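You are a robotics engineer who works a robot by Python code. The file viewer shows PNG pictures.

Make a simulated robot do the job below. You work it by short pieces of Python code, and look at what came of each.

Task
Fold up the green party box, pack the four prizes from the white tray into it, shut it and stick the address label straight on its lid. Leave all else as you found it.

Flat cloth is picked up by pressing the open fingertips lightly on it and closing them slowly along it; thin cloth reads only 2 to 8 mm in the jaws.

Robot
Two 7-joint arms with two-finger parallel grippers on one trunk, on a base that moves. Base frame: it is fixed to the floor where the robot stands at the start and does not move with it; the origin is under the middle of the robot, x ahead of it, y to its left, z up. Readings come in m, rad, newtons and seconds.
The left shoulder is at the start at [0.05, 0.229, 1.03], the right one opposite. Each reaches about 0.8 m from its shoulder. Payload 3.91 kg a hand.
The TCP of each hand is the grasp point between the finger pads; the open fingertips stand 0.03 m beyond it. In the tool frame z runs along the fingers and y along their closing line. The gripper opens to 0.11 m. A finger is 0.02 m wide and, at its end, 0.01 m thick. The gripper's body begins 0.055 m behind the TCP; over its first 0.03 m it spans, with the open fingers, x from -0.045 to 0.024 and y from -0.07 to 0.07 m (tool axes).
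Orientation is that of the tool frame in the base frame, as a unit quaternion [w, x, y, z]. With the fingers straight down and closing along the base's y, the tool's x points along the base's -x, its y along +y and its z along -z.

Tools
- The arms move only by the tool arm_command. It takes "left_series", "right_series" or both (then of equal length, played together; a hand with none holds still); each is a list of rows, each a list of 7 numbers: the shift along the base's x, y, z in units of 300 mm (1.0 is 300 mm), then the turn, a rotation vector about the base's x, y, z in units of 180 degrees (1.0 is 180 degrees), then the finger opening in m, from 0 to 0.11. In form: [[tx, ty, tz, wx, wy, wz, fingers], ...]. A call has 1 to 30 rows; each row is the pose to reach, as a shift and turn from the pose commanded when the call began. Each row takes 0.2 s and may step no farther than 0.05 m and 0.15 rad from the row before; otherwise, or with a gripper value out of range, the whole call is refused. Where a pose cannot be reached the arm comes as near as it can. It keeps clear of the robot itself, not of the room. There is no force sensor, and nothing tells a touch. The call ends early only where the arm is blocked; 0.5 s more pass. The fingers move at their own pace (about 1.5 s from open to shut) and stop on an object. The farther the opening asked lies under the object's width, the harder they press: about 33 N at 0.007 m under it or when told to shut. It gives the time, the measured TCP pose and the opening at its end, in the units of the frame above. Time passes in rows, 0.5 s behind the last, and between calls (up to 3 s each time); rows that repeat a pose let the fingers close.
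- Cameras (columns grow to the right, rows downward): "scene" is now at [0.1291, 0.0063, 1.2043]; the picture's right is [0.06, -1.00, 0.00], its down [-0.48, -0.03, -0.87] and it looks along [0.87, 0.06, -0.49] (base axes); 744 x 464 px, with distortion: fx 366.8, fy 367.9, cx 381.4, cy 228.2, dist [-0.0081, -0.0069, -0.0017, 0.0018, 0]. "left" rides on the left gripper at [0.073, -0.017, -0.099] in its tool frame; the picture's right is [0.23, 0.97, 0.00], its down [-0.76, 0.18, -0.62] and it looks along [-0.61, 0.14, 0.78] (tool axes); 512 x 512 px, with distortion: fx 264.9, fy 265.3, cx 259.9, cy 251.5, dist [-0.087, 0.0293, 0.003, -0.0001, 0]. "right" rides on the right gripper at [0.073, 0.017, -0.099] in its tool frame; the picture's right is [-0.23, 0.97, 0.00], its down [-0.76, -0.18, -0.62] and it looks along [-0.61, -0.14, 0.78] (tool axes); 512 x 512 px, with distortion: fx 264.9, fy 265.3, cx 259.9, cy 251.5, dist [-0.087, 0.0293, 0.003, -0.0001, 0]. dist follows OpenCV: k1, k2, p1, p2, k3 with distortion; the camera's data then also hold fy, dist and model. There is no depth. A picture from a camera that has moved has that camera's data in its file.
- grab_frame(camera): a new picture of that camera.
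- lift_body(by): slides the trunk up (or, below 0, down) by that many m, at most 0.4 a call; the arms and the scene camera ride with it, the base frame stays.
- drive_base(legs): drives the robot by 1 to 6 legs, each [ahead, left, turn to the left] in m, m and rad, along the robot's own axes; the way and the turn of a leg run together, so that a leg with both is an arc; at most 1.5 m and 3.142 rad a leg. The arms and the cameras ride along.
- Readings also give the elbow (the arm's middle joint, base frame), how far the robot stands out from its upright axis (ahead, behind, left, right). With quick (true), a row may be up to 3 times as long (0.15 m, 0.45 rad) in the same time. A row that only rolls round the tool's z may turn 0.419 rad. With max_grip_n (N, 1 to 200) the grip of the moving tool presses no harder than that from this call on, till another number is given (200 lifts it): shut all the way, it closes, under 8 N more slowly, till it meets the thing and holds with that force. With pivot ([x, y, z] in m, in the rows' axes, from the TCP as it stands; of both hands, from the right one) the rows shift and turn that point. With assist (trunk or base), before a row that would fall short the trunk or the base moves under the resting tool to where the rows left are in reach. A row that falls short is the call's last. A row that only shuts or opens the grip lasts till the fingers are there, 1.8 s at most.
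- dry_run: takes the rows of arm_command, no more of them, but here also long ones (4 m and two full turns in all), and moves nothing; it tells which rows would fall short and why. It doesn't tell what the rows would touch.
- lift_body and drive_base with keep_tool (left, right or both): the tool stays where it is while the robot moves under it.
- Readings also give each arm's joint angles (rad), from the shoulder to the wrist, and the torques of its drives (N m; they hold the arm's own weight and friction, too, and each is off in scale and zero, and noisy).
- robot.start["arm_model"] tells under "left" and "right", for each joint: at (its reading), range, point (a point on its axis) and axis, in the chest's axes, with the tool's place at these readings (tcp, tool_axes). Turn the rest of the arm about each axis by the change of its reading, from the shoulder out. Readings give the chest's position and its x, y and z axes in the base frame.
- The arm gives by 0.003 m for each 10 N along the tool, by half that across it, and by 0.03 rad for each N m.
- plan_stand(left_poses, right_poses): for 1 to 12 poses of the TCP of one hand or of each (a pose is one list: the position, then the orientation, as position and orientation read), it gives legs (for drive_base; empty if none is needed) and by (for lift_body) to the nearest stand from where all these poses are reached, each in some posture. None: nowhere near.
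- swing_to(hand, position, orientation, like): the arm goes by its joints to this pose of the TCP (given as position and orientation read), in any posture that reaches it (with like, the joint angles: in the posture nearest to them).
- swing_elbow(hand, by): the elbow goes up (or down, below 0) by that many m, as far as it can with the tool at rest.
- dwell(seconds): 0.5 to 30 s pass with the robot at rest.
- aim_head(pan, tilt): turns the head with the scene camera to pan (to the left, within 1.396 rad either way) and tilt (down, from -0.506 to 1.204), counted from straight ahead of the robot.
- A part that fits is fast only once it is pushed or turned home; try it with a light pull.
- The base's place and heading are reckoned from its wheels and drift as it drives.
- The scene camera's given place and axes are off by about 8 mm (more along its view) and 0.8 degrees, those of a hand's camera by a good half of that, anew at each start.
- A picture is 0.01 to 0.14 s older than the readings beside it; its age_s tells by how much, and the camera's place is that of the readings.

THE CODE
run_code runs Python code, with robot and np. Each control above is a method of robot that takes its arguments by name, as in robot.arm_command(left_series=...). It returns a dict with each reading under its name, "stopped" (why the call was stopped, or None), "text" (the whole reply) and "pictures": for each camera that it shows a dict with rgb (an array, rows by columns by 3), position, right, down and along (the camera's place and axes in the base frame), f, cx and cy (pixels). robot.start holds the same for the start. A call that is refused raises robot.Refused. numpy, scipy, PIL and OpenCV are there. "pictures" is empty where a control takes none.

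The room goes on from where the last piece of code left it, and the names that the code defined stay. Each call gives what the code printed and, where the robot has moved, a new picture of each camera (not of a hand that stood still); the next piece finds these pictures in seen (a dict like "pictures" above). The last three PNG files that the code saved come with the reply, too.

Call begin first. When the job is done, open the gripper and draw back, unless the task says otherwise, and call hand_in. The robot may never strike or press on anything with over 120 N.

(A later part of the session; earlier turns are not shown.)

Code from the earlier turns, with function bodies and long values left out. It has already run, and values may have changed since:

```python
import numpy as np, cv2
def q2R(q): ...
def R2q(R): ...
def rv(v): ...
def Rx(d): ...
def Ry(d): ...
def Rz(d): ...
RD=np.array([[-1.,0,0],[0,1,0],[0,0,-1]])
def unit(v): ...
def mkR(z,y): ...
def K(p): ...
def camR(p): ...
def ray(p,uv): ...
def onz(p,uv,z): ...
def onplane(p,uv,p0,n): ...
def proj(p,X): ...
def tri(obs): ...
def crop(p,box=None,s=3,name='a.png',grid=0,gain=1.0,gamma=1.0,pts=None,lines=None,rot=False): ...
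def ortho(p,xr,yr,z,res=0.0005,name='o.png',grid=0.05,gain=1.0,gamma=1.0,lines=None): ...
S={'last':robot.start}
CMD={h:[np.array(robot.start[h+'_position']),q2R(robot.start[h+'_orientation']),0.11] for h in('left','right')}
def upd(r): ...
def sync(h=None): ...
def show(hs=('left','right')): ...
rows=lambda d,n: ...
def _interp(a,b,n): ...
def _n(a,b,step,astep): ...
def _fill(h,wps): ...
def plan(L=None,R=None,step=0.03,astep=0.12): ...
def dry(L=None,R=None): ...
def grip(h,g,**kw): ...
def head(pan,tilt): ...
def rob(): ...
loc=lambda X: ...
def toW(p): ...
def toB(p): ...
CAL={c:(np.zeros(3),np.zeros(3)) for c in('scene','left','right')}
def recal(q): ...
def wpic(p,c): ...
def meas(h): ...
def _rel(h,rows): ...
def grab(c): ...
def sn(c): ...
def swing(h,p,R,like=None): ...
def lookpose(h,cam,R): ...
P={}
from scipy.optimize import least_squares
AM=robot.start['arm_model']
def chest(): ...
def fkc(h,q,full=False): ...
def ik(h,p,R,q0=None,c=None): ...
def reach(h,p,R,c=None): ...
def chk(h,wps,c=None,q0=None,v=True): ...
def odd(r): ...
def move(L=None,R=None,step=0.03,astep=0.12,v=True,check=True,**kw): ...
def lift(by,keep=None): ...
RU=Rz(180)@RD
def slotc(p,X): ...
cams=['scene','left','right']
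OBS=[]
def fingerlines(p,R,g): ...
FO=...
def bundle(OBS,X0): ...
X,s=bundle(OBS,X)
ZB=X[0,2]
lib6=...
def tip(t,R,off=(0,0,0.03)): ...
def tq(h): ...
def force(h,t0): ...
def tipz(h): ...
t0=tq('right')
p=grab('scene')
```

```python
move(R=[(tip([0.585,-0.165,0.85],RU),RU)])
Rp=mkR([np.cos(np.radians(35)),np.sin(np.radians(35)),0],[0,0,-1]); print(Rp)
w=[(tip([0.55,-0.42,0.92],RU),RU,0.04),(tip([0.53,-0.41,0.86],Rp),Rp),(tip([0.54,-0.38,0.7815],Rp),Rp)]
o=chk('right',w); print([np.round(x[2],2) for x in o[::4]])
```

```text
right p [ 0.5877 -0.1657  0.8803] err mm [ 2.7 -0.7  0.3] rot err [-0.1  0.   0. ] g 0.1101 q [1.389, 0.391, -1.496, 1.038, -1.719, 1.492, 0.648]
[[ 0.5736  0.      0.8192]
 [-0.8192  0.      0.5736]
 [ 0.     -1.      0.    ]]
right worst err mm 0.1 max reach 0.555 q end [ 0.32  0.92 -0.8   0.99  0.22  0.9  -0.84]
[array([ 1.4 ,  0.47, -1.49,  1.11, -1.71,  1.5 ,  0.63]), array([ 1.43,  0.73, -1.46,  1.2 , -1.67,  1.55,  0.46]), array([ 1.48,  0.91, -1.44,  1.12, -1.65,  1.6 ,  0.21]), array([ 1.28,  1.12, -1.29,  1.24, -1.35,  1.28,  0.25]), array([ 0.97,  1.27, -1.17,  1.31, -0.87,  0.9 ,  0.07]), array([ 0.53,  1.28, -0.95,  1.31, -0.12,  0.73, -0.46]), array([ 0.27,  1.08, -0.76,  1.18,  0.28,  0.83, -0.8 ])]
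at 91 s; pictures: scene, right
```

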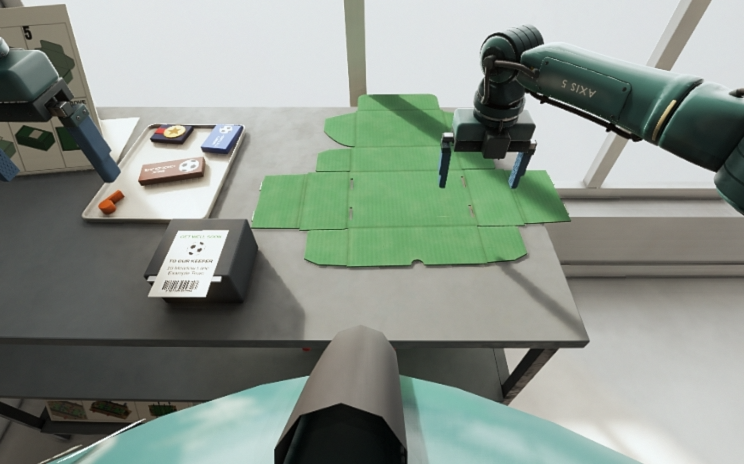

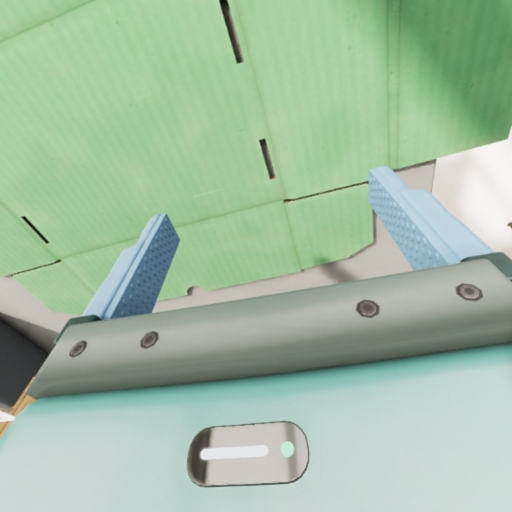

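```python
lib7 = r'''
ZT=0.780; ZM=0.7815
def T4(R=np.eye(3),p=(0,0,0)):
    T=np.eye(4); T[:3,:3]=R; T[:3,3]=p; return T
# each panel: parent, hinge origin in the parent (a: outward from parent's hinge, b: along it), direction angle, polygon (a,b)
def _sym(pts): return pts+[(a,-b) for a,b in pts[::-1]]
EAR=[(0,0.0035),(0.068,0.0035),(0.071,0.007),(0.071,0.065),(0.047,0.0775),(0,0.081)]
WING=[(0,0.003),(0.012,0.004),(0.025,0.009),(0.04,0.02),(0.055,0.037),(0.072,0.063),(0.072,0.115),(0,0.143)]
PAN={'base':(None,(0,0),0,[(-0.076,-0.117),(0.076,-0.117),(0.076,0.117),(-0.076,0.117)]),
 'front':('base',(-0.076,0),180,_sym([(0,0.1145),(0.083,0.1145),(0.083,0.012),(0.076,0.008),(0.073,0.0)])),
 'back':('base',(0.076,0),0,_sym([(0,0.1145),(0.082,0.1145)])),
 'eFL':('front',(0,-0.1145),-90,EAR),'eFR':('front',(0,0.1145),90,[(a,-b) for a,b in EAR]),
 'eBR':('back',(0,-0.1145),-90,EAR),'eBL':('back',(0,0.1145),90,[(a,-b) for a,b in EAR]),
 'lid':('back',(0.082,0),0,_sym([(0,0.105),(0.148,0.105)])),
 'wR':('lid',(0,-0.105),-90,WING),'wL':('lid',(0,0.105),90,[(a,-b) for a,b in WING]),
 'tuck':('lid',(0.148,0),0,_sym([(0,0.103),(0.055,0.101),(0.067,0.096),(0.073,0.084)]))}
for s,sg in(('L',1),('R',-1)):
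    PAN['s'+s]=('base',(0,sg*0.117),sg*90,_sym([(0,0.0765),(0.083,0.0775)]))
    PAN['t'+s]=('s'+s,(0.083,0),0,_sym([(0,0.074),(0.006,0.074)]))
    PAN['i'+s]=('t'+s,(0.006,0),0,_sym([(0,0.074),(0.080,0.0705)]))
B={k:0. for k in PAN if k!='base'}; B.update(x=0.6285,y=-0.0232,yaw=0.2,z=ZM,pitch=0.,roll=0.)
def frames(b=None):
    b=b or B; F={}
    for k,(par,o,d,poly) in PAN.items():
        if par is None: F[k]=T4(Rz(b['yaw'])@Ry(b['pitch'])@Rx(b['roll']),(b['x'],b['y'],b['z']))
        else: F[k]=F[par]@T4(Rz(d)@Ry(-b[k]),(o[0],o[1],0))
    return F
def pt(k,a,bb,n=0,b=None):
    return (frames(b)[k]@np.array([a,bb,n,1]))[:3]
def boxlines(b=None,only=None,n=0.0):
    F=frames(b); L=[]
    for k,(par,o,d,poly) in PAN.items():
        if only and k not in only: continue
        L.append([(F[k]@np.array([a,c,n,1]))[:3] for a,c in poly+poly[:1]])
    if not only or 'base' in only:
        for u in(-0.0403,0.0403):
            for v in(-0.111,0.111): L.append([(F['base']@np.array([u+du,v+dv,0.0015,1]))[:3] for du,dv in[(-.0155,-.002),(.0155,-.002),(.0155,.002),(-.0155,.002),(-.0155,-.002)]])
    return L
def _samp(poly,d=0.005):
    poly=np.array(poly); lo,hi=poly.min(0),poly.max(0); c=(poly*1e4).astype(np.float32)
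    pts=[(a,b) for a in np.arange(lo[0],hi[0],d) for b in np.arange(lo[1],hi[1],d) if cv2.pointPolygonTest(c,(float(a*1e4),float(b*1e4)),False)>0]
    for i in range(len(poly)):
        a,b=poly[i],poly[(i+1)%len(poly)]; pts+=list(np.linspace(a,b,int(np.linalg.norm(b-a)/0.002)+2))
    pts=np.array(pts); return np.c_[pts,np.zeros(len(pts)),np.ones(len(pts))]
SAMP={k:_samp(v[3]) for k,v in PAN.items()}
def handboxes(h,g):
    cy=-0.018 if h=='left' else 0.018
    H={'body':((-0.026,-0.07,-0.115),(0.026,0.07,-0.055)),'nub':((-0.046,-0.02,-0.105),(-0.02,0.02,-0.055)),
       'wrist':((-0.043,-0.043,-0.235),(0.043,0.043,-0.115)),'cam':((0.057,cy-0.024,-0.135),(0.105,cy+0.024,-0.085))}
    for s,nm in((1,'+'),(-1,'-')):
        for n2,t,z0,z1,w in(('tip',0.010,0.008,0.03,0.01),('fin',0.016,-0.055,0.008,0.0115)):
            ys=sorted((s*g/2,s*(g/2+t))); H[n2+nm]=((-w,ys[0],z0),(w,ys[1],z1))
    return H
def _sd(X,lo,hi):
    lo,hi=np.array(lo),np.array(hi); d=np.abs(X-(lo+hi)/2)-(hi-lo)/2
    return np.linalg.norm(np.maximum(d,0),axis=1)+np.minimum(d.max(1),0)
def _bpts(lo,hi,d=0.012):
    ax=[np.linspace(lo[i],hi[i],max(2,int((hi[i]-lo[i])/d)+2)) for i in range(3)]
    G=np.stack(np.meshgrid(*ax,indexing='ij'),-1).reshape(-1,3); return G[_sd(G,lo,hi)>-1e-6]
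OBST={'table':((0.336,-0.293,0.755),(0.94,1.03,ZT)),'printer':((0.385,0.203,ZT),(0.50,0.325,0.858)),'label':((0.355,0.225,0.84),(0.47,0.305,0.86)),'tray':((0.555,0.305,ZT),(0.85,0.54,0.812))}
def clear(h,p,R,g,b=None,thr=0.004,other=None,skip=()):
    F=frames(b); H=handboxes(h,g); out={}
    for k in PAN:
        if k in skip: continue
        X=((SAMP[k]@F[k].T)[:,:3]-p)@R
        for n,(lo,hi) in H.items():
            d=_sd(X,lo,hi).min()-0.0015
            if d<thr: out[n+':'+k]=round(d*1000,1)
    for n,(lo,hi) in H.items():
        X=_bpts(lo,hi)@R.T+p
        for k,(l2,h2) in OBST.items():
            d=_sd(X,l2,h2).min()
            if d<thr: out[n+':'+k]=round(d*1000,1)
        if other is not None:
            oh='left' if h=='right' else 'right'; Y=(X-other[0])@other[1]
            for k,(l2,h2) in handboxes(oh,other[2]).items():
                d=_sd(Y,l2,h2).min()
                if d<0.015: out[n+':OTHER'+k]=round(d*1000,1)
    return {k:float(v) for k,v in out.items()}
def clearpath(h,wps,b=None,thr=0.004,other=True,skip=()):
    oh='left' if h=='right' else 'right'; worst={}
    rows=plan(**{h[0].upper():wps},step=0.012,astep=0.1)[h]
    for i,(p,R,g) in enumerate(rows):
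        for k,d in clear(h,p,R,g,b,thr,tuple(CMD[oh]) if other else None,skip).items():
            if k not in worst or d<worst[k][0]: worst[k]=(d,round((i+1)/len(rows),2))
    print(h,'clear:',worst); return worst
def handlines(h,p,R,g):
    L=[]
    for n,(lo,hi) in handboxes(h,g).items():
        c=[[p+R@np.array([x,y,z]) for x,y in((lo[0],lo[1]),(hi[0],lo[1]),(hi[0],hi[1]),(lo[0],hi[1]),(lo[0],lo[1]))] for z in(lo[2],hi[2])]
        L+=c+[[c[0][i],c[1][i]] for i in range(4)]
    return L
def fit(obs,free,prior=None,v=True):
    # obs: (picture, (panel,a,b,n), uv)
    x0=np.array([B[k] for k in free]); sc=np.array([0.001 if k in'xyz' else 1. for k in free])
    def f(x):
        b=dict(B); b.update(zip(free,x*sc)); F=frames(b)
        r=[proj(p,(F[q[0]]@np.array([q[1],q[2],q[3] if len(q)>3 else 0,1]))[:3])[0]-np.array(uv) for p,q,uv in obs]
        return np.r_[np.concatenate(r),(x-x0/sc)*0.01]
    s=least_squares(f,x0/sc); B.update({k:float(x) for k,x in zip(free,s.x*sc)})
    if v: print({k:round(B[k],4) for k in free},'res',np.round(s.fun[:2*len(obs)],1))
def fitslots(pics,it=2):
    for _ in range(it):
        obs=[]
        for p in pics:
            for u in(-0.0403,0.0403):
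                for vv in(-0.111,0.111):
                    c=slotc(p,pt('base',u,vv,0.0015))
                    if c is not None: obs.append((p,('base',u,vv,0.0015),proj(p,c)[0]))
        fit(obs,['x','y','yaw'],v=_==it-1)
'''
open('lib7.py','w').write(lib7); exec(lib7)
ps=sn('scene'); pr=sn('right')
B.update(x=0.625,y=-0.055,yaw=2.4); fitslots([ps,pr])
crop(ps,(220,20,620,300),3.6,'a.png',lines=boxlines(n=0.0015)+handlines('right',*ps['hands']['right']))
w=[(tip([0.55,-0.42,0.92],RU),RU,0.04),(tip([0.53,-0.41,0.86],Rp),Rp),(tip([0.54,-0.37,0.7815],Rp),Rp)]
if not clearpath('right',w): move(R=w)
```

```text
{'x': 0.6251, 'y': -0.0554, 'yaw': 2.4619} res [-0.1 -0.2  0.1  0.  -0.  -0.2  0.1 -0.1  0.8 -0.1 -1.1  1.1]
right clear: {}
right p [ 0.5172 -0.3855  0.7781] err mm [ 1.8  1.7 -3.4] rot err [ 0.1 -0.2  0. ] g 0.0396 q [0.291, 0.887, -0.745, 1.005, 0.175, 0.876, -0.84]
at 97 s; pictures: scene, right, a.png
```

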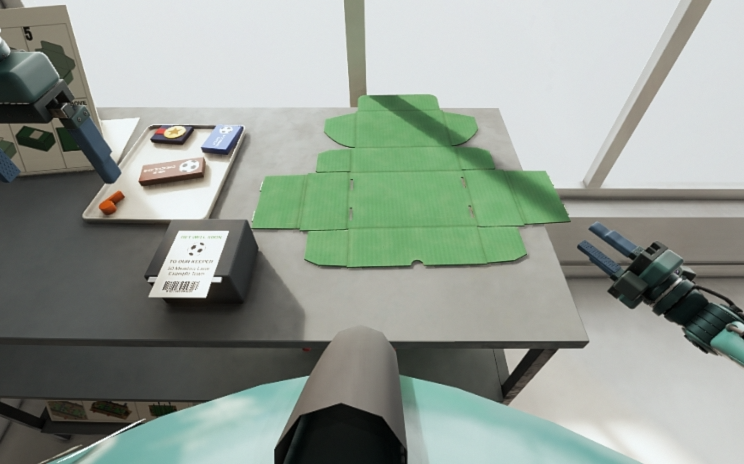

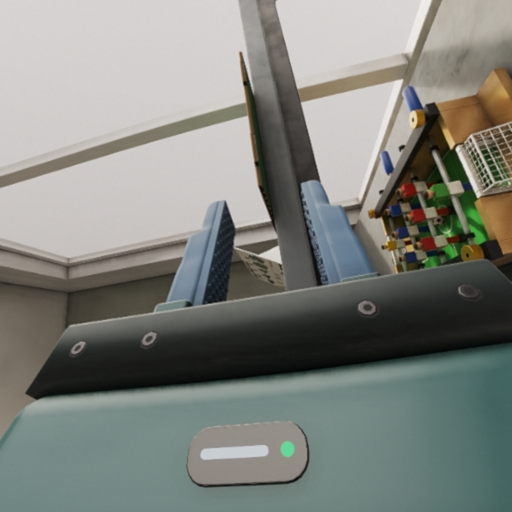

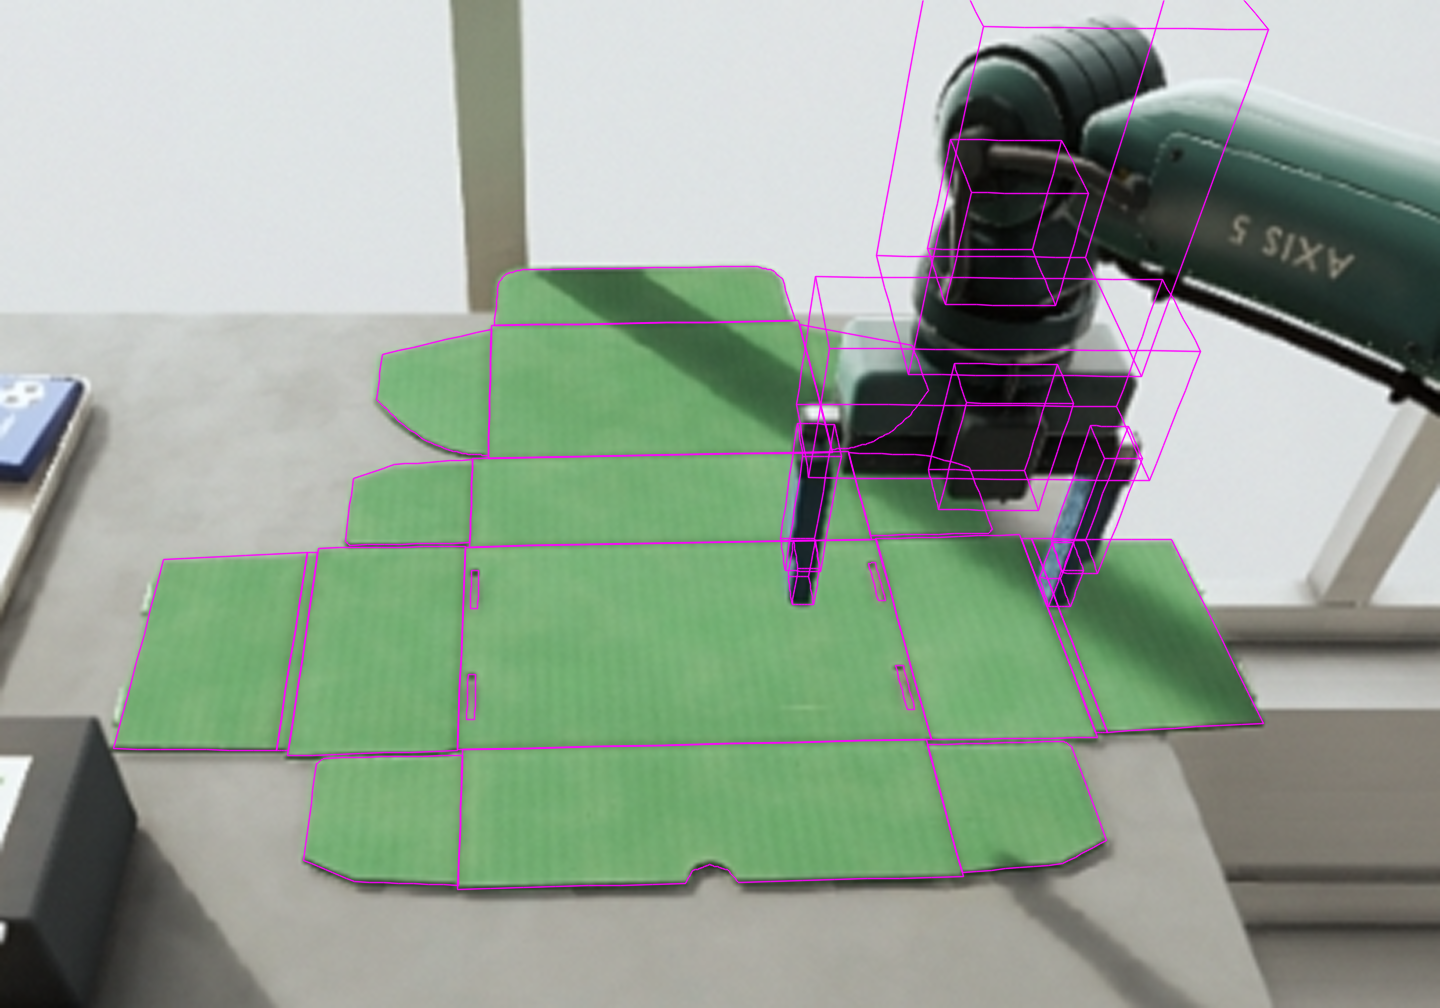

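```python
CMD['right'][0]=CMD['right'][0]+np.array([0.002,0.0003,-0.0013])
w=[(tip([0.595,-0.313,0.782],Rp),Rp)]
clearpath('right',w); move(R=w,step=0.015)
grip('right',0.0,max_grip_n=30)
def carry(h,dT):
    p,R,g=CMD[h]; return (dT[:3,:3]@p+dT[:3,3],dT[:3,:3]@R)
def boxT(x,y,yaw): return T4(Rz(yaw),(x,y,0))@np.linalg.inv(T4(Rz(B['yaw']),(B['x'],B['y'],0)))
w=[carry('right',boxT(0.625,-0.13,0)),carry('right',boxT(0.48,-0.13,0))]
chk('right',w); move(R=w,step=0.012)
B.update(x=0.48,y=-0.13,yaw=0); ps=grab('scene'); fitslots([ps])
crop(ps,(240,80,744,380),3,'a.png',lines=boxlines(n=0.0015))
```

```text
right clear: {}
right p [ 0.5706 -0.3303  0.7826] err mm [ 0.2 -0.1  0.6] rot err [ 0.  0. -0.] g 0.0396 q [0.438, 0.754, -0.796, 0.955, 0.103, 0.759, -0.815]
right p [ 0.5705 -0.3303  0.7826] err mm [ 0.1 -0.1  0.6] rot err [ 0.  0. -0.] g 0.0028 q [0.438, 0.754, -0.796, 0.955, 0.103, 0.757, -0.815]
right worst err mm 0.0 max reach 0.578 q end [-0.17  1.06 -0.52  1.34  0.4   0.87 -1.07]
right p [ 0.4144 -0.4026  0.7814] err mm [ 0.8 -0.4 -0.6] rot err [-0.   0.  -0.2] g 0.002 q [-0.173, 1.077, -0.532, 1.347, 0.422, 0.873, -1.084]
{'x': 0.4825, 'y': -0.1299, 'yaw': -0.6364} res [-0.3  0.1  0.1  0.1 -0.  -0.1  0.2  0. ]
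at 104 s; pictures: scene, right, a.png
```

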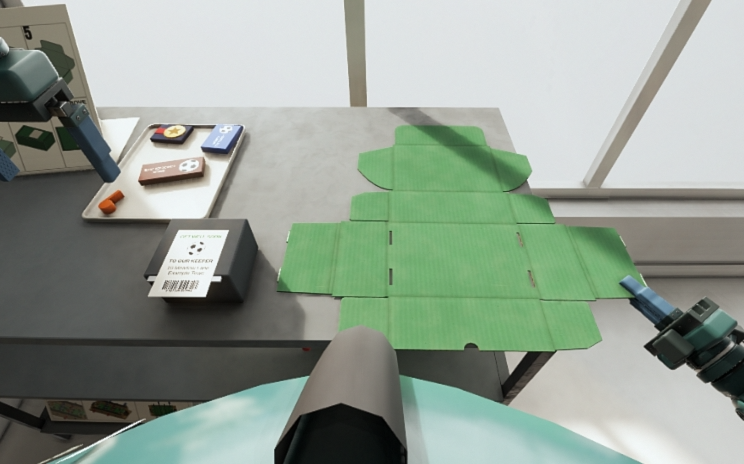

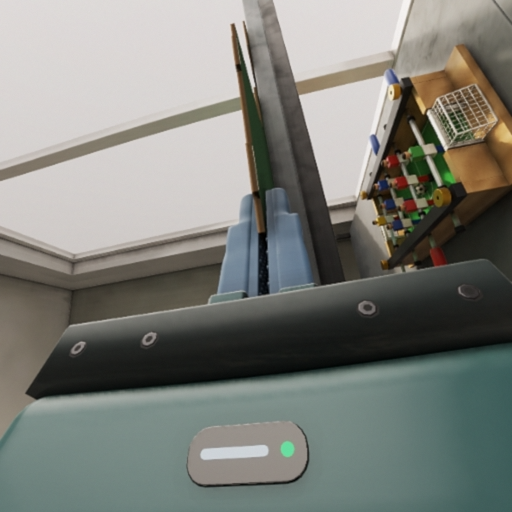

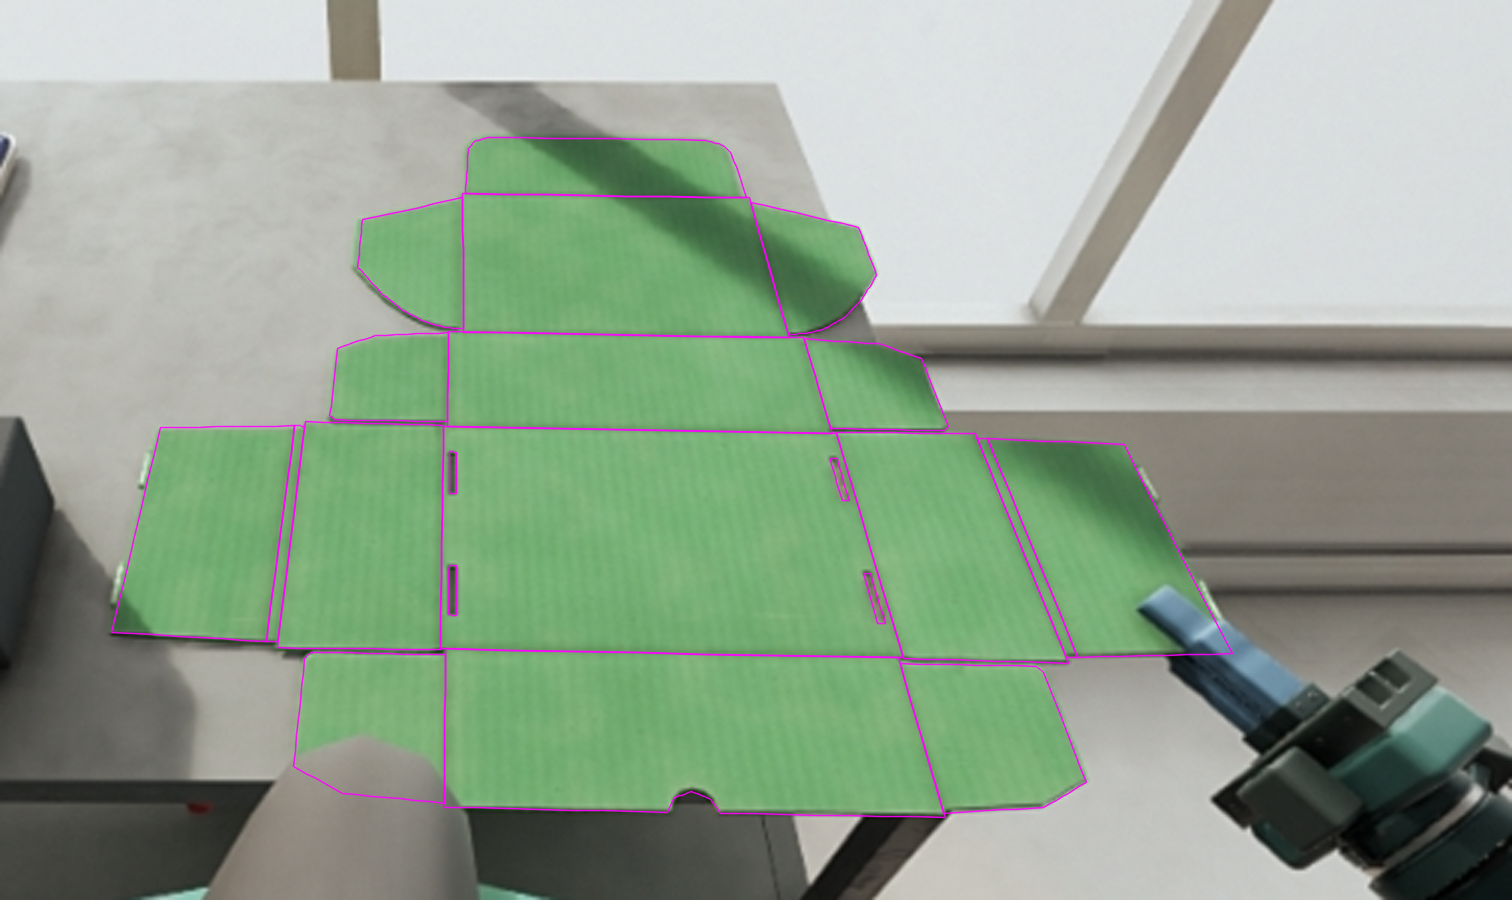

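```python
move(R=[carry('right',boxT(0.46,-0.135,0))],step=0.012)
grip('right',0.04)
move(R=[(CMD['right'][0]-Rp[:,2]*0.06,None),(CMD['right'][0]-Rp[:,2]*0.06+[0.03,0,0.12],None)])
B.update(x=0.46,y=-0.135,yaw=0); ps=grab('scene'); fitslots([ps]); B0=dict(B); ps0=ps
r=upd(robot.drive_base(legs=[[-0.01,-0.12,0]])); print(r['robot x, y, heading'],odd(r),r['stopped']); sync()
ps=grab('scene'); fitslots([ps]); print(chest())
TL=[[(0.336,1.0,ZT),(0.336,-0.293,ZT),(0.94,-0.293,ZT),(0.94,1.0,ZT)]]
crop(ps,(140,80,644,380),3,'a.png',lines=boxlines(n=0.0015)+TL)
```

```text
right p [ 0.3936 -0.4078  0.7815] err mm [-0.6  0.2 -0.5] rot err [-0.1 -0.  -0.1] g 0.002 q [-0.232, 1.122, -0.543, 1.368, 0.48, 0.923, -1.127]
right p [ 0.3937 -0.4079  0.7815] err mm [-0.5  0.1 -0.5] rot err [-0.  -0.1 -0.1] g 0.04 q [-0.23, 1.122, -0.543, 1.368, 0.478, 0.925, -1.126]
right p [ 0.377  -0.4431  0.9024] err mm [ 2.  -0.6  0.4] rot err [-0.1  0.2 -0.1] g 0.04 q [-0.737, 1.766, -0.419, 1.681, 1.145, 1.216, -1.368]
{'x': 0.4591, 'y': -0.1347, 'yaw': 0.2337} res [-0.2  0.2  0.1  0.1 -0.1 -0.1  0.2 -0. ]
[0.3322, -0.3385, 0.133] {} None
{'x': 0.4597, 'y': -0.1348, 'yaw': 0.3425} res [-0.2  0.1  0.1  0.2 -0.1 -0.1  0.1 -0.1]
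(array([-0.0119, -0.1206,  1.1515]), array([[ 1.    , -0.0024, -0.    ],
       [ 0.0024,  1.    , -0.0003],
       [ 0.    ,  0.0003,  1.    ]]))
at 110 s; pictures: scene, right, left, a.png
```

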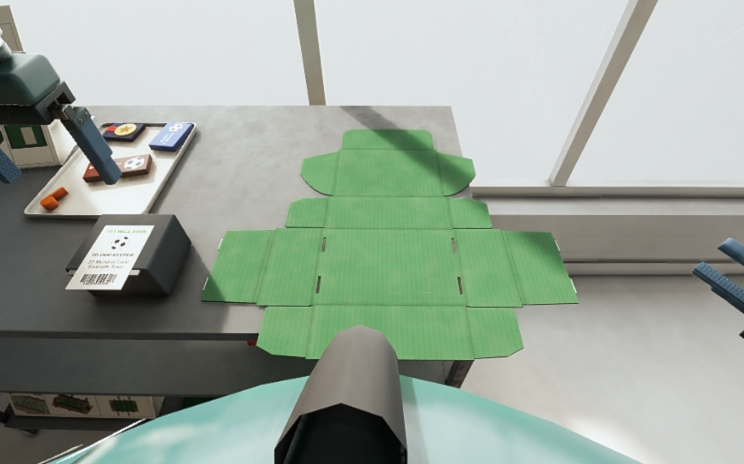

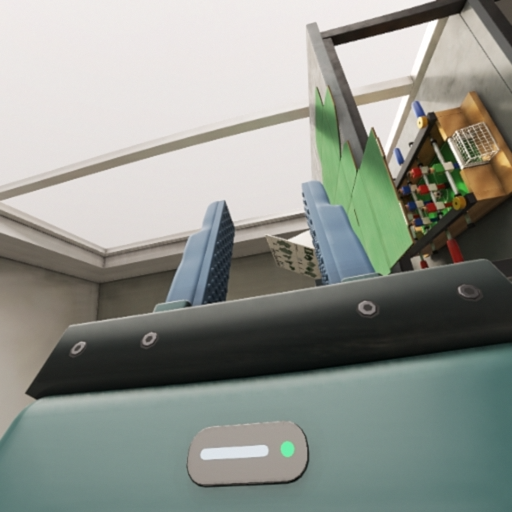

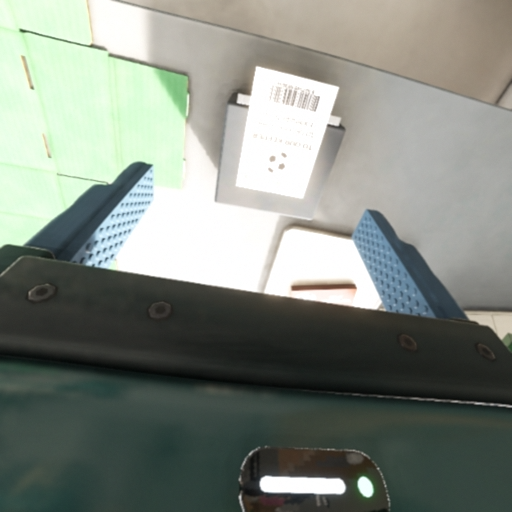

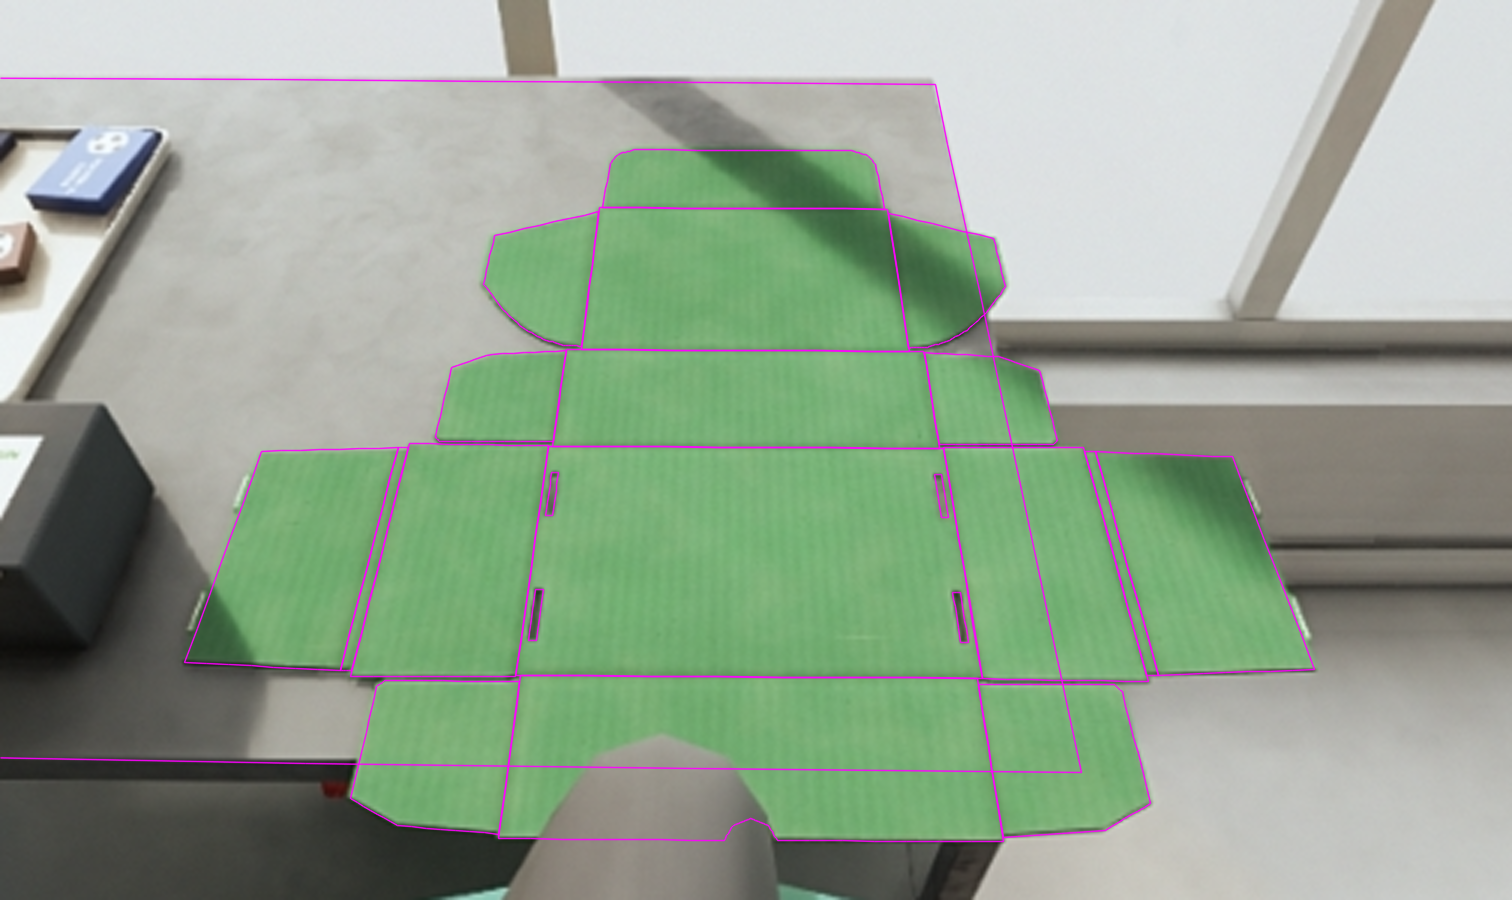

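```python
lib8 = r'''
def wb(**k):
    b=dict(B); b.update(k); return b
def fork(panel,a,bb,ang,cam=1,b=None,n=0.0):
    """tips at (a,bb) of the panel; fingers point along local direction ang (deg from +a); camera on the left (cam=1) or right (-1) of that, seen from the inner face"""
    F=frames(b)[panel]; c,s=np.cos(np.radians(ang)),np.sin(np.radians(ang))
    z=np.array([c,s,0]); x=cam*np.array([-s,c,0]); R=F[:3,:3]@np.column_stack([x,np.cross(z,x),z])
    return (tip((F@np.array([a,bb,n,1]))[:3],R),R)
def back(w,d): return (w[0]-w[1][:,2]*d,w[1])+tuple(w[2:])
def up(w,d): return (w[0]+np.array([0,0,d]),w[1])+tuple(w[2:])
def sh(w,d): return (w[0]+np.array(d),w[1])+tuple(w[2:])
def G(w,g): return (w[0],w[1],g)
def press(h,xy,R,z0=0.790,zt=0.7828,F=10,g=None):
    move(**{h[0].upper():[(tip([xy[0],xy[1],z0],R),R,g)]},step=0.012,v=False); t0=tq(h); off=tipz(h)[2]-z0
    z=zt-off-F*0.0003
    move(**{h[0].upper():[(tip([xy[0],xy[1],z],R),R,g)]},step=0.004,v=False); S[h+'t0']=t0
    print(h,'pressing',tipz(h),'F',np.round(force(h,t0),1))
'''
open('lib8.py','w').write(lib8); exec(lib8)
RL=Rz(-90)@RD
holdL=(tip(pt('base',0.025,0.04,0.0015),RL),RL,0.05)
for th in(0,30,60,90,120,135):
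    b=wb(front=th); w=fork('front',0.064,0.085,225,1,b)
    q,e=ik('right',*w,q0=None if th==0 else q); print(th,w[0],w[1][:,0],round(e,4),np.round(q,2),clear('right',*w,0.01,b,other=holdL),clear('left',*holdL,b))
w0=fork('front',0.064,0.085,225,1)
o=chk('right',[back(w0,0.06),w0]+[fork('front',0.064,0.085,225,1,wb(front=t)) for t in range(10,131,10)]); print([np.round(x[2],2) for x in o[::4]])
```

```text
0 [ 0.2991 -0.242   0.7815] [-0.7113  0.7029  0.    ] 0.0574 [-0.62 -0.01  0.09  2.06 -1.74  0.86 -3.  ] {'tip+:front': 3.5, 'fin+:front': 3.5, 'tip-:front': 3.5, 'fin-:front': 3.5, 'fin+:eFR': 3.5, 'fin-:eFR': 3.5} {'tip+:base': -0.0, 'tip-:base': -0.0, 'tip+:table': 3.0, 'tip-:table': 3.0}
30 [ 0.3105 -0.2419  0.8241] [-0.6166  0.7034  0.3536] 0.0 [-0.54  0.03  0.09  2.23 -2.01  1.02 -2.36] {'tip+:front': 3.5, 'fin+:front': 3.5, 'tip-:front': 3.5, 'fin-:front': 3.5, 'fin+:eFR': 3.5, 'fin-:eFR': 3.5} {'tip+:base': -0.0, 'tip-:base': -0.0, 'tip+:table': 3.0, 'tip-:table': 3.0}
60 [ 0.3417 -0.2417  0.8553] [-0.3578  0.705   0.6124] 0.0001 [-0.18  0.08  0.06  2.25 -2.25  1.56 -1.59] {'tip+:front': 3.5, 'fin+:front': 3.5, 'tip-:front': 3.5, 'fin-:front': 3.5, 'fin+:eFR': 3.5, 'fin-:eFR': 3.5} {'tip+:base': -0.0, 'tip-:base': -0.0, 'tip+:table': 3.0, 'tip-:table': 3.0}
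90 [ 0.3843 -0.2415  0.8667] [-0.0042  0.7071  0.7071] 0.0 [ 0.21  0.07  0.03  1.94 -2.19  1.98 -1.14] {'tip+:front': 3.5, 'fin+:front': 3.5, 'tip-:front': 3.5, 'fin-:front': 3.5, 'fin+:eFR': 3.5, 'fin-:eFR': 3.5} {'tip+:base': -0.0, 'tip-:base': -0.0, 'tip+:table': 3.0, 'tip-:table': 3.0}
120 [ 0.4269 -0.2412  0.8553] [0.3493 0.7092 0.6124] 0.0 [ 0.52  0.22 -0.19  1.4  -1.86  2.   -0.82] {'tip+:front': 3.5, 'fin+:front': 3.5, 'tip-:front': 3.5, 'fin-:front': 3.5, 'fin+:eFR': 3.5, 'fin-:eFR': 3.5} {'tip+:base': -0.0, 'tip-:base': -0.0, 'tip+:table': 3.0, 'tip-:table': 3.0}
135 [ 0.4446 -0.2411  0.8418] [0.4958 0.7101 0.5   ] 0.0 [ 0.68  0.24 -0.34  1.06 -1.71  2.01 -0.77] {'tip+:front': 3.5, 'fin+:front': 3.5, 'tip-:front': 3.5, 'fin-:front': 3.5, 'fin+:eFR': 3.5, 'fin-:eFR': 3.5} {'tip+:base': -0.0, 'tip-:base': -0.0, 'fin-:front': -0.3, 'tip+:table': 3.0, 'tip-:table': 3.0}
right worst err mm 63.8 max reach 0.529 q end [ 0.62  0.24 -0.29  1.18 -1.76  2.01 -0.78]
[array([-0.73,  1.72, -0.4 ,  1.7 ,  1.12,  1.19, -1.51]), array([-0.71,  1.54, -0.34,  1.77,  0.98,  1.09, -2.03]), array([-0.66,  1.36, -0.33,  1.81,  0.8 ,  0.98, -2.5 ]), array([-0.63,  1.2 , -0.33,  1.83,  0.61,  0.9 , -2.94]), array([-0.7 ,  0.81, -0.07,  1.85, -0.02,  0.76, -3.  ]), array([-0.69,  0.39,  0.13,  1.88, -0.72,  0.86, -3.  ]), array([-0.42, -0.4 ,  0.7 ,  1.96, -1.61,  1.6 , -3.  ]), array([-0.47, -0.4 ,  0.39,  2.07, -1.87,  1.33, -3.  ]), array([-0.5 , -0.4 ,  0.36,  2.14, -1.96,  1.32, -2.87]), array([-0.37, -0.36,  0.31,  2.28, -2.29,  1.53, -2.32]), array([-0.11, -0.31,  0.27,  2.25, -2.47,  1.85, -1.88]), array([ 0.11, -0.1 ,  0.15,  2.07, -2.37,  2.01, -1.4 ]), array([ 0.32,  0.12, -0.02,  1.78, -2.09,  2.01, -1.01]), array([ 0.52,  0.22, -0.19,  1.4 , -1.87,  2.01, -0.82])]
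at 110 s; pictures: none, as the robot has not moved
```

```python
lib9 = r'''
def touchpose(h,panel,a,bb,R,b,g=0.0,side=-1,gap=0.0,parts=('tip+','tip-','fin+','fin-'),off=(0,0,0.03),panels=None):
    """hand of orientation R with its tip near (a,bb), backed off along the panel's normal (side -1: outer face) till it just touches"""
    FF=frames(b); F=FF[panel]; n=F[:3,2]*side; X=np.vstack([(SAMP[k]@FF[k].T)[:,:3] for k in (panels or [panel])]); H=handboxes(h,g)
    p0=tip((F@np.array([a,bb,0,1]))[:3],R,off); d=0.08
    X=X[np.linalg.norm(X-p0,axis=1)<0.15]
    for i in range(200):
        Y=(X-(p0+n*d))@R; s=min(_sd(Y,*H[k]).min() for k in parts)-0.0015-gap
        if s<0.0001 or d<-0.05: break
        d-=s
    return (p0+n*d,R,g)
def rep(h,wps,bs,other=None,thr=0.004,skip=()):
    q=None
    for w,b in zip(wps,bs):
        q,e=ik(h,w[0],w[1],q); c=clear(h,w[0],w[1],w[2] if len(w)>2 else CMD[h][2],b,thr,other,skip)
        print(np.round(w[0]+w[1][:,2]*0.03,3),'r%.2f'%reach(h,w[0],w[1]),'IK%.0f'%(e*1000) if e>0.001 else '',c)
    print('q',np.round(q,2))
'''
open('lib9.py','w').write(lib9); exec(lib9)
Rf=Rz(25)@Ry(-45)@RU
ths=[0,10,20,30,40,50,60,70,80,90]; bs=[wb(front=t) for t in ths]
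wf=[touchpose('right','front',np.interp(t,[0,50,90],[0.072,0.066,0.062]),0.065,Rf,b) for t,b in zip(ths,bs)]
rep('right',wf,bs,holdL)
app=[(wf[0][0]+[-0.02,-0.10,0.07],Rf,0.0),sh(wf[0],[-0.02,-0.0,0.05]),sh(wf[0],[-0.02,0,-0.0])]
clearpath('right',app); dry(R=app+wf)
dry(L=[up(holdL,0.1),holdL])
```

```text
[ 0.312 -0.201  0.744] r0.30  {'fin+:front': 0.1}
[ 0.309 -0.201  0.763] r0.28  {'fin+:front': 0.1}
[ 0.31  -0.201  0.78 ] r0.27  {'fin+:front': 0.1}
[ 0.313 -0.201  0.796] r0.25  {'tip+:front': 3.5, 'fin+:front': 0.0}
[ 0.32  -0.201  0.81 ] r0.25  {'tip+:front': 3.3, 'fin+:front': 0.0}
[ 0.329 -0.201  0.822] r0.24  {'tip+:front': 2.0, 'fin+:front': 0.0}
[ 0.34  -0.201  0.831] r0.24  {'tip+:front': 0.1, 'fin+:front': 1.8, 'tip-:front': 3.9}
[ 0.351 -0.2    0.837] r0.25  {'tip+:front': 0.1, 'fin+:front': 4.0, 'tip-:front': 3.0}
[ 0.361 -0.2    0.841] r0.25  {'tip+:front': 0.1, 'tip-:front': 3.4}
[ 0.372 -0.2    0.843] r0.26  {'tip+:front': 0.1}
q [-0.12  0.25 -0.49  2.39  0.05 -1.39 -2.98]
right clear: {'tip+:front': (-2.0, 0.92), 'tip-:front': (1.3, 0.92)}
right hand would fall short: row 1, 2, 3, 4, 5, 6, 7, 8, 9, 10, 11, 12, 13 (row 1: joint 1, 2, 7 at its end (1 is at the shoulder); short by 0.083 m and 0.489 rad; another posture of the arm reaches the last pose; with assist the robot looks for a place from which the rows are in reach)
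every row is in reach
at 110 s; pictures: scene
```

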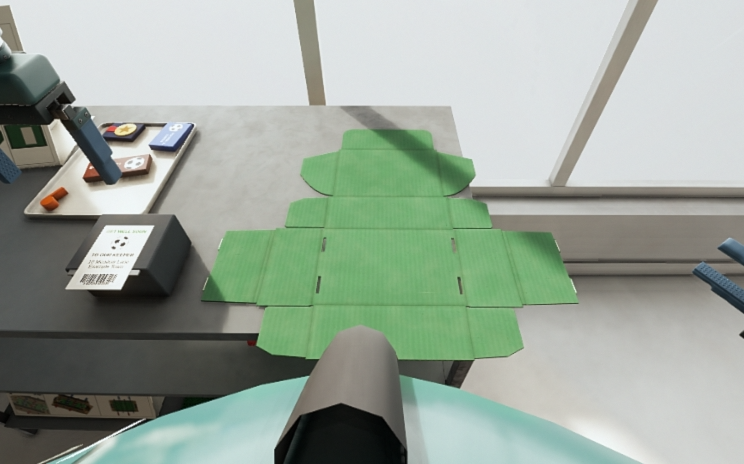

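```python
lib10 = r'''
def postures(h,wps,n=40,c=None,top=5,seed=0):
    rng=np.random.default_rng(seed); lo,hi=np.array(AM[h]['range']).T; res=[]
    if c is None: c=chest()[0]
    rows=[wps[0]]
    for a,b in zip(wps[:-1],wps[1:]):
        a=(a[0],a[1],0);b=(b[0],b[1],0); rows+=_interp(a,b,_n(a,b,0.04,0.2))
    for i in range(n):
        q=rng.uniform(lo,hi); q[0]=rng.uniform(0,1.8); q[2]=rng.uniform(-1.9,0); q[1]=rng.uniform(0,1.5); q[3]=1.5
        q,e=ik(h,rows[0][0],rows[0][1],q,c)
        if e>0.001: continue
        q0=q.copy(); m=9; ez=9
        for w in rows:
            q,e=ik(h,w[0],w[1],q,c); m=min(m,np.minimum(q-lo,hi-q).min()) if e<0.001 else -e
            ez=min(ez,fkc(h,q,True)[2][3][2]+c[2])
            if m<0: break
        res.append((m,q0,q,fkc(h,q0,True)[2][3]+c,ez))
    res.sort(key=lambda r:-r[0])
    for r in res[:top]: print('margin %.2f'%r[0],np.round(r[1],2),'->',np.round(r[2],2),'elbow',np.round(r[3],2),'%.2f'%r[4])
    return res
def drive(ahead=0,left=0,turn=0,keep=None):
    kw={'keep_tool':keep} if keep else {}
    r=upd(robot.drive_base(legs=[[ahead,left,turn]],**kw))
    if odd(r) or r['stopped']: print(odd(r),r['stopped'])
    for h in('left','right'):
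        if keep not in(h,'both'): sync(h)
    print('chest',chest()[0],'heading',r['robot x, y, heading'][2]-0.128); return r
'''
open('lib10.py','w').write(lib10); exec(lib10)
drive(-0.07); lift(-0.03)
app=[(wf[0][0]+[-0.02,-0.12,0.12],Rf,0.0),sh(wf[0],[-0.04,-0.0,0.05]),sh(wf[0],[-0.02,0,-0.0])]
res=postures('right',app+wf,60,top=8); print(reach('left',*holdL[:2]))
```

```text
chest [-0.0822 -0.1202  1.1514] heading 0.008000000000000007
chest [-0.0828 -0.1204  1.1245]
0.5689336771633311
at 112 s; pictures: scene, right, left
```

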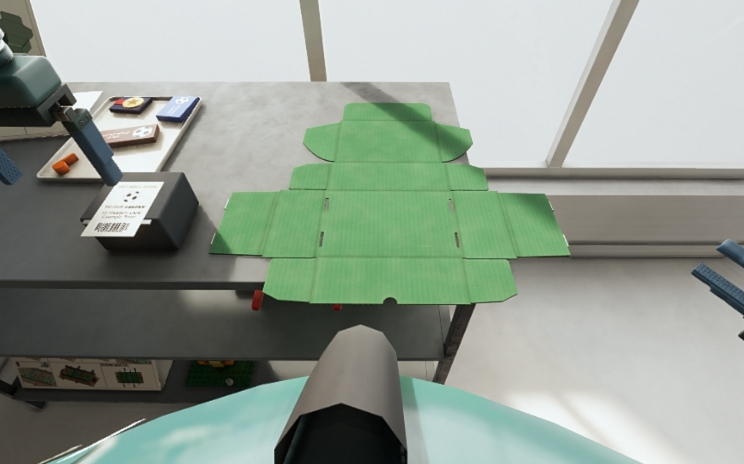

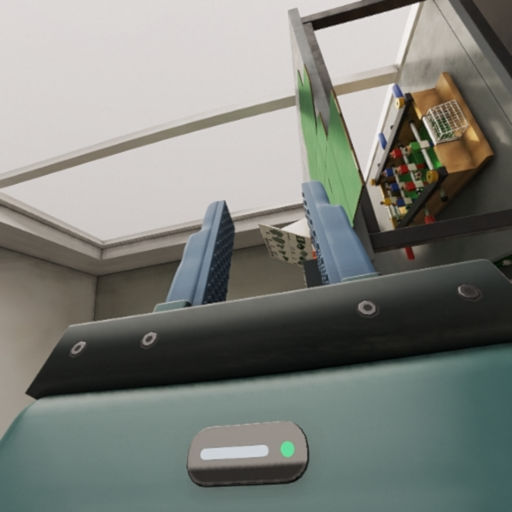

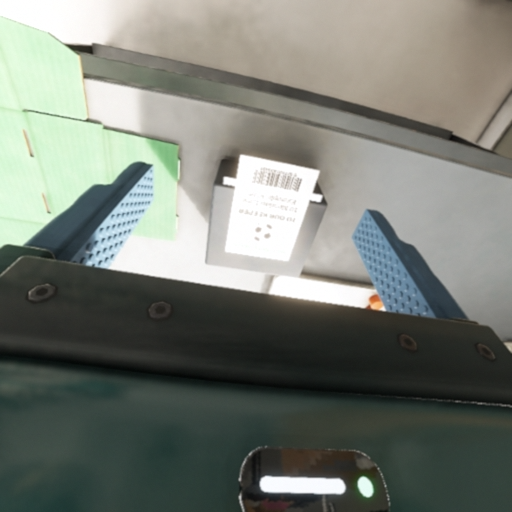

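```python
app=[sh(wf[0],[-0.02,-0.0,0.11]),sh(wf[0],[-0.045,-0.0,0.05]),sh(wf[0],[-0.02,0,-0.0])]
print([round(reach('right',w[0],w[1]),2) for w in app+wf])
res=postures('right',app+wf,60,top=8)
```

```text
[np.float64(0.23), np.float64(0.25), np.float64(0.3), np.float64(0.32), np.float64(0.3), np.float64(0.29), np.float64(0.28), np.float64(0.28), np.float64(0.28), np.float64(0.28), np.float64(0.29), np.float64(0.3), np.float64(0.3)]
margin 0.02 [ 1.36  0.8  -1.92  2.49  0.28 -1.28 -1.62] -> [ 1.44  0.77 -1.91  2.23  0.41 -1.04 -1.71] elbow [ 0.19 -0.56  1.07] 1.01
margin 0.02 [ 1.54  0.74 -2.1   2.49  0.28 -1.24 -1.47] -> [ 1.62  0.71 -2.11  2.23  0.39 -0.98 -1.55] elbow [ 0.21 -0.55  1.11] 1.04
margin 0.02 [ 1.04  0.84 -1.6   2.49  0.27 -1.34 -1.85] -> [ 1.14  0.81 -1.58  2.23  0.41 -1.13 -1.94] elbow [ 0.16 -0.57  1.01] 0.97
margin 0.02 [ 1.63  0.69 -2.19  2.49  0.27 -1.22 -1.38] -> [ 1.71  0.66 -2.21  2.23  0.37 -0.95 -1.45] elbow [ 0.22 -0.53  1.13] 1.05
margin 0.02 [ 0.96  0.84 -1.52  2.49  0.27 -1.36 -1.9 ] -> [ 1.06  0.81 -1.5   2.23  0.41 -1.15 -2.  ] elbow [ 0.15 -0.57  1.  ] 0.96
margin 0.02 [ 0.88  0.83 -1.44  2.49  0.26 -1.37 -1.96] -> [ 0.99  0.8  -1.42  2.23  0.41 -1.17 -2.05] elbow [ 0.14 -0.57  0.98] 0.95
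margin 0.02 [ 1.07  0.84 -1.63  2.49  0.27 -1.34 -1.83] -> [ 1.16  0.81 -1.61  2.23  0.41 -1.12 -1.92] elbow [ 0.16 -0.57  1.02] 0.97
margin 0.02 [ 0.77  0.82 -1.33  2.49  0.25 -1.39 -2.03] -> [ 0.89  0.79 -1.31  2.23  0.4  -1.2  -2.12] elbow [ 0.13 -0.56  0.97] 0.94
at 112 s; pictures: none, as the robot has not moved
```

```python
ps=grab('scene'); fitslots([ps])
Rf=Rz(20)@Ry(-32)@RU
ths=[0,10,20,30,40,50,60,70,80,90]; bs=[wb(front=t) for t in ths]
wf=[touchpose('right','front',np.interp(t,[0,50,90],[0.076,0.067,0.062]),0.065,Rf,b) for t,b in zip(ths,bs)]
holdL=(tip(pt('base',0.025,0.04,0.0015),RL),RL,0.03)
rep('right',wf,bs,holdL)
app=[sh(wf[0],[-0.0,-0.0,0.11]),sh(wf[0],[-0.04,-0.0,0.05]),sh(wf[0],[-0.02,0,-0.0])]
res=postures('right',app+wf,60,top=8)
```

```text
{'x': 0.4591, 'y': -0.1346, 'yaw': 0.1824} res [-0.2  0.1  0.   0.2  0.  -0.1  0.2 -0.1]
[ 0.307 -0.2    0.736] r0.33 IK121 {'fin+:front': 0.1}
[ 0.304 -0.2    0.758] r0.31 IK115 {'fin+:front': 0.0}
[ 0.305 -0.2    0.777] r0.30 IK112 {'fin+:front': 0.1}
[ 0.309 -0.2    0.794] r0.29 IK110 {'fin+:front': 0.0}
[ 0.316 -0.2    0.808] r0.29 IK108 {'tip+:front': 3.3, 'fin+:front': 0.0}
[ 0.325 -0.2    0.82 ] r0.30 IK105 {'tip+:front': 3.2, 'fin+:front': 0.1}
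[ 0.338 -0.2    0.832] r0.30 IK28 {'tip+:front': 0.0, 'fin+:front': 0.8, 'tip-:front': 2.9}
[ 0.348 -0.2    0.837] r0.31 IK26 {'tip+:front': 0.1, 'fin+:front': 2.4, 'tip-:front': 3.4}
[ 0.36  -0.2    0.842] r0.32 IK25 {'tip+:front': 0.1, 'tip-:front': 2.8}
[ 0.372 -0.2    0.843] r0.33 IK25 {'tip+:front': 0.1, 'tip-:front': 2.7}
q [-1.15  2.57  0.79  2.18  0.85 -0.74 -1.55]
margin 0.14 [ 1.87  0.52 -2.25  2.35  0.72 -1.05 -1.35] -> [ 1.91  0.49 -2.29  2.14  0.83 -0.86 -1.49] elbow [ 0.23 -0.49  1.19] 1.10
margin 0.14 [ 1.74  0.6  -2.13  2.35  0.72 -1.13 -1.46] -> [ 1.79  0.57 -2.16  2.14  0.84 -0.96 -1.61] elbow [ 0.23 -0.51  1.16] 1.08
margin 0.14 [ 1.64  0.65 -2.03  2.35  0.72 -1.2  -1.54] -> [ 1.69  0.62 -2.04  2.14  0.83 -1.03 -1.69] elbow [ 0.23 -0.52  1.13] 1.06
margin 0.14 [ 1.21  0.73 -1.59  2.35  0.66 -1.42 -1.83] -> [ 1.26  0.7  -1.57  2.14  0.75 -1.29 -1.96] elbow [ 0.2  -0.54  1.04] 0.98
margin 0.14 [ 1.21  0.73 -1.59  2.35  0.66 -1.42 -1.83] -> [ 1.26  0.7  -1.57  2.14  0.75 -1.29 -1.96] elbow [ 0.2  -0.54  1.04] 0.98
margin 0.14 [ 1.11  0.72 -1.49  2.35  0.63 -1.47 -1.89] -> [ 1.17  0.7  -1.47  2.14  0.73 -1.34 -2.02] elbow [ 0.19 -0.54  1.02] 0.97
margin 0.14 [ 1.1   0.72 -1.49  2.35  0.63 -1.47 -1.89] -> [ 1.17  0.7  -1.47  2.14  0.73 -1.34 -2.02] elbow [ 0.19 -0.54  1.02] 0.97
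margin 0.14 [ 0.98  0.71 -1.36  2.35  0.6  -1.53 -1.97] -> [ 1.05  0.68 -1.34  2.14  0.69 -1.4  -2.09] elbow [ 0.18 -0.54  0.99] 0.95
at 112 s; pictures: none, as the robot has not moved
```

```python
move(R=[(CMD['right'][0]+[0.08,0.03,0.10],None,0.0)])
w=sh(app[0],[0.07,-0.10,0.08]); q,e=ik('right',w[0],w[1],[1.64,0.65,-2.03,2.35,0.72,-1.2,-1.54]); print(q,e)
swing('right',w[0],w[1],q)
w=[up(holdL,0.14),up(holdL,0.03)]; clearpath('left',w); move(L=w)
press('left',pt('base',0.025,0.04),RL)
clearpath('right',app); dry(R=app+wf)
```

```text
right p [ 0.3782 -0.5298  0.9714] err mm [ 2.   2.2 -1.3] rot err [-0.1  0.2 -0. ] g 0.0001 q [-0.539, 2.016, -0.396, 1.813, 1.346, 1.063, -1.283]
[ 1.9622  1.0071 -2.0462  2.2444  1.1619 -0.9934 -2.1136] 7.405284800329231e-07
right p [ 0.3627 -0.3051  0.9507] err mm [ 0.4  0.4 -0.3] rot err [-0.   0.1 -0. ] g 0.0001 q [1.902, 1.023, -1.986, 2.246, 1.147, -1.023, -2.126]
left clear: {}
left p [ 0.4817 -0.094   0.8432] err mm [-2.2  0.6  0.2] rot err [0.2 0.1 0. ] g 0.0297 q [1.349, 0.084, -1.457, 0.941, 1.335, -1.518, -0.721]
left pressing [ 0.4839 -0.0949  0.7822] F [-0.8  1.3  4.4]
right clear: {}
every row is in reach
at 125 s; pictures: scene, right, left
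```

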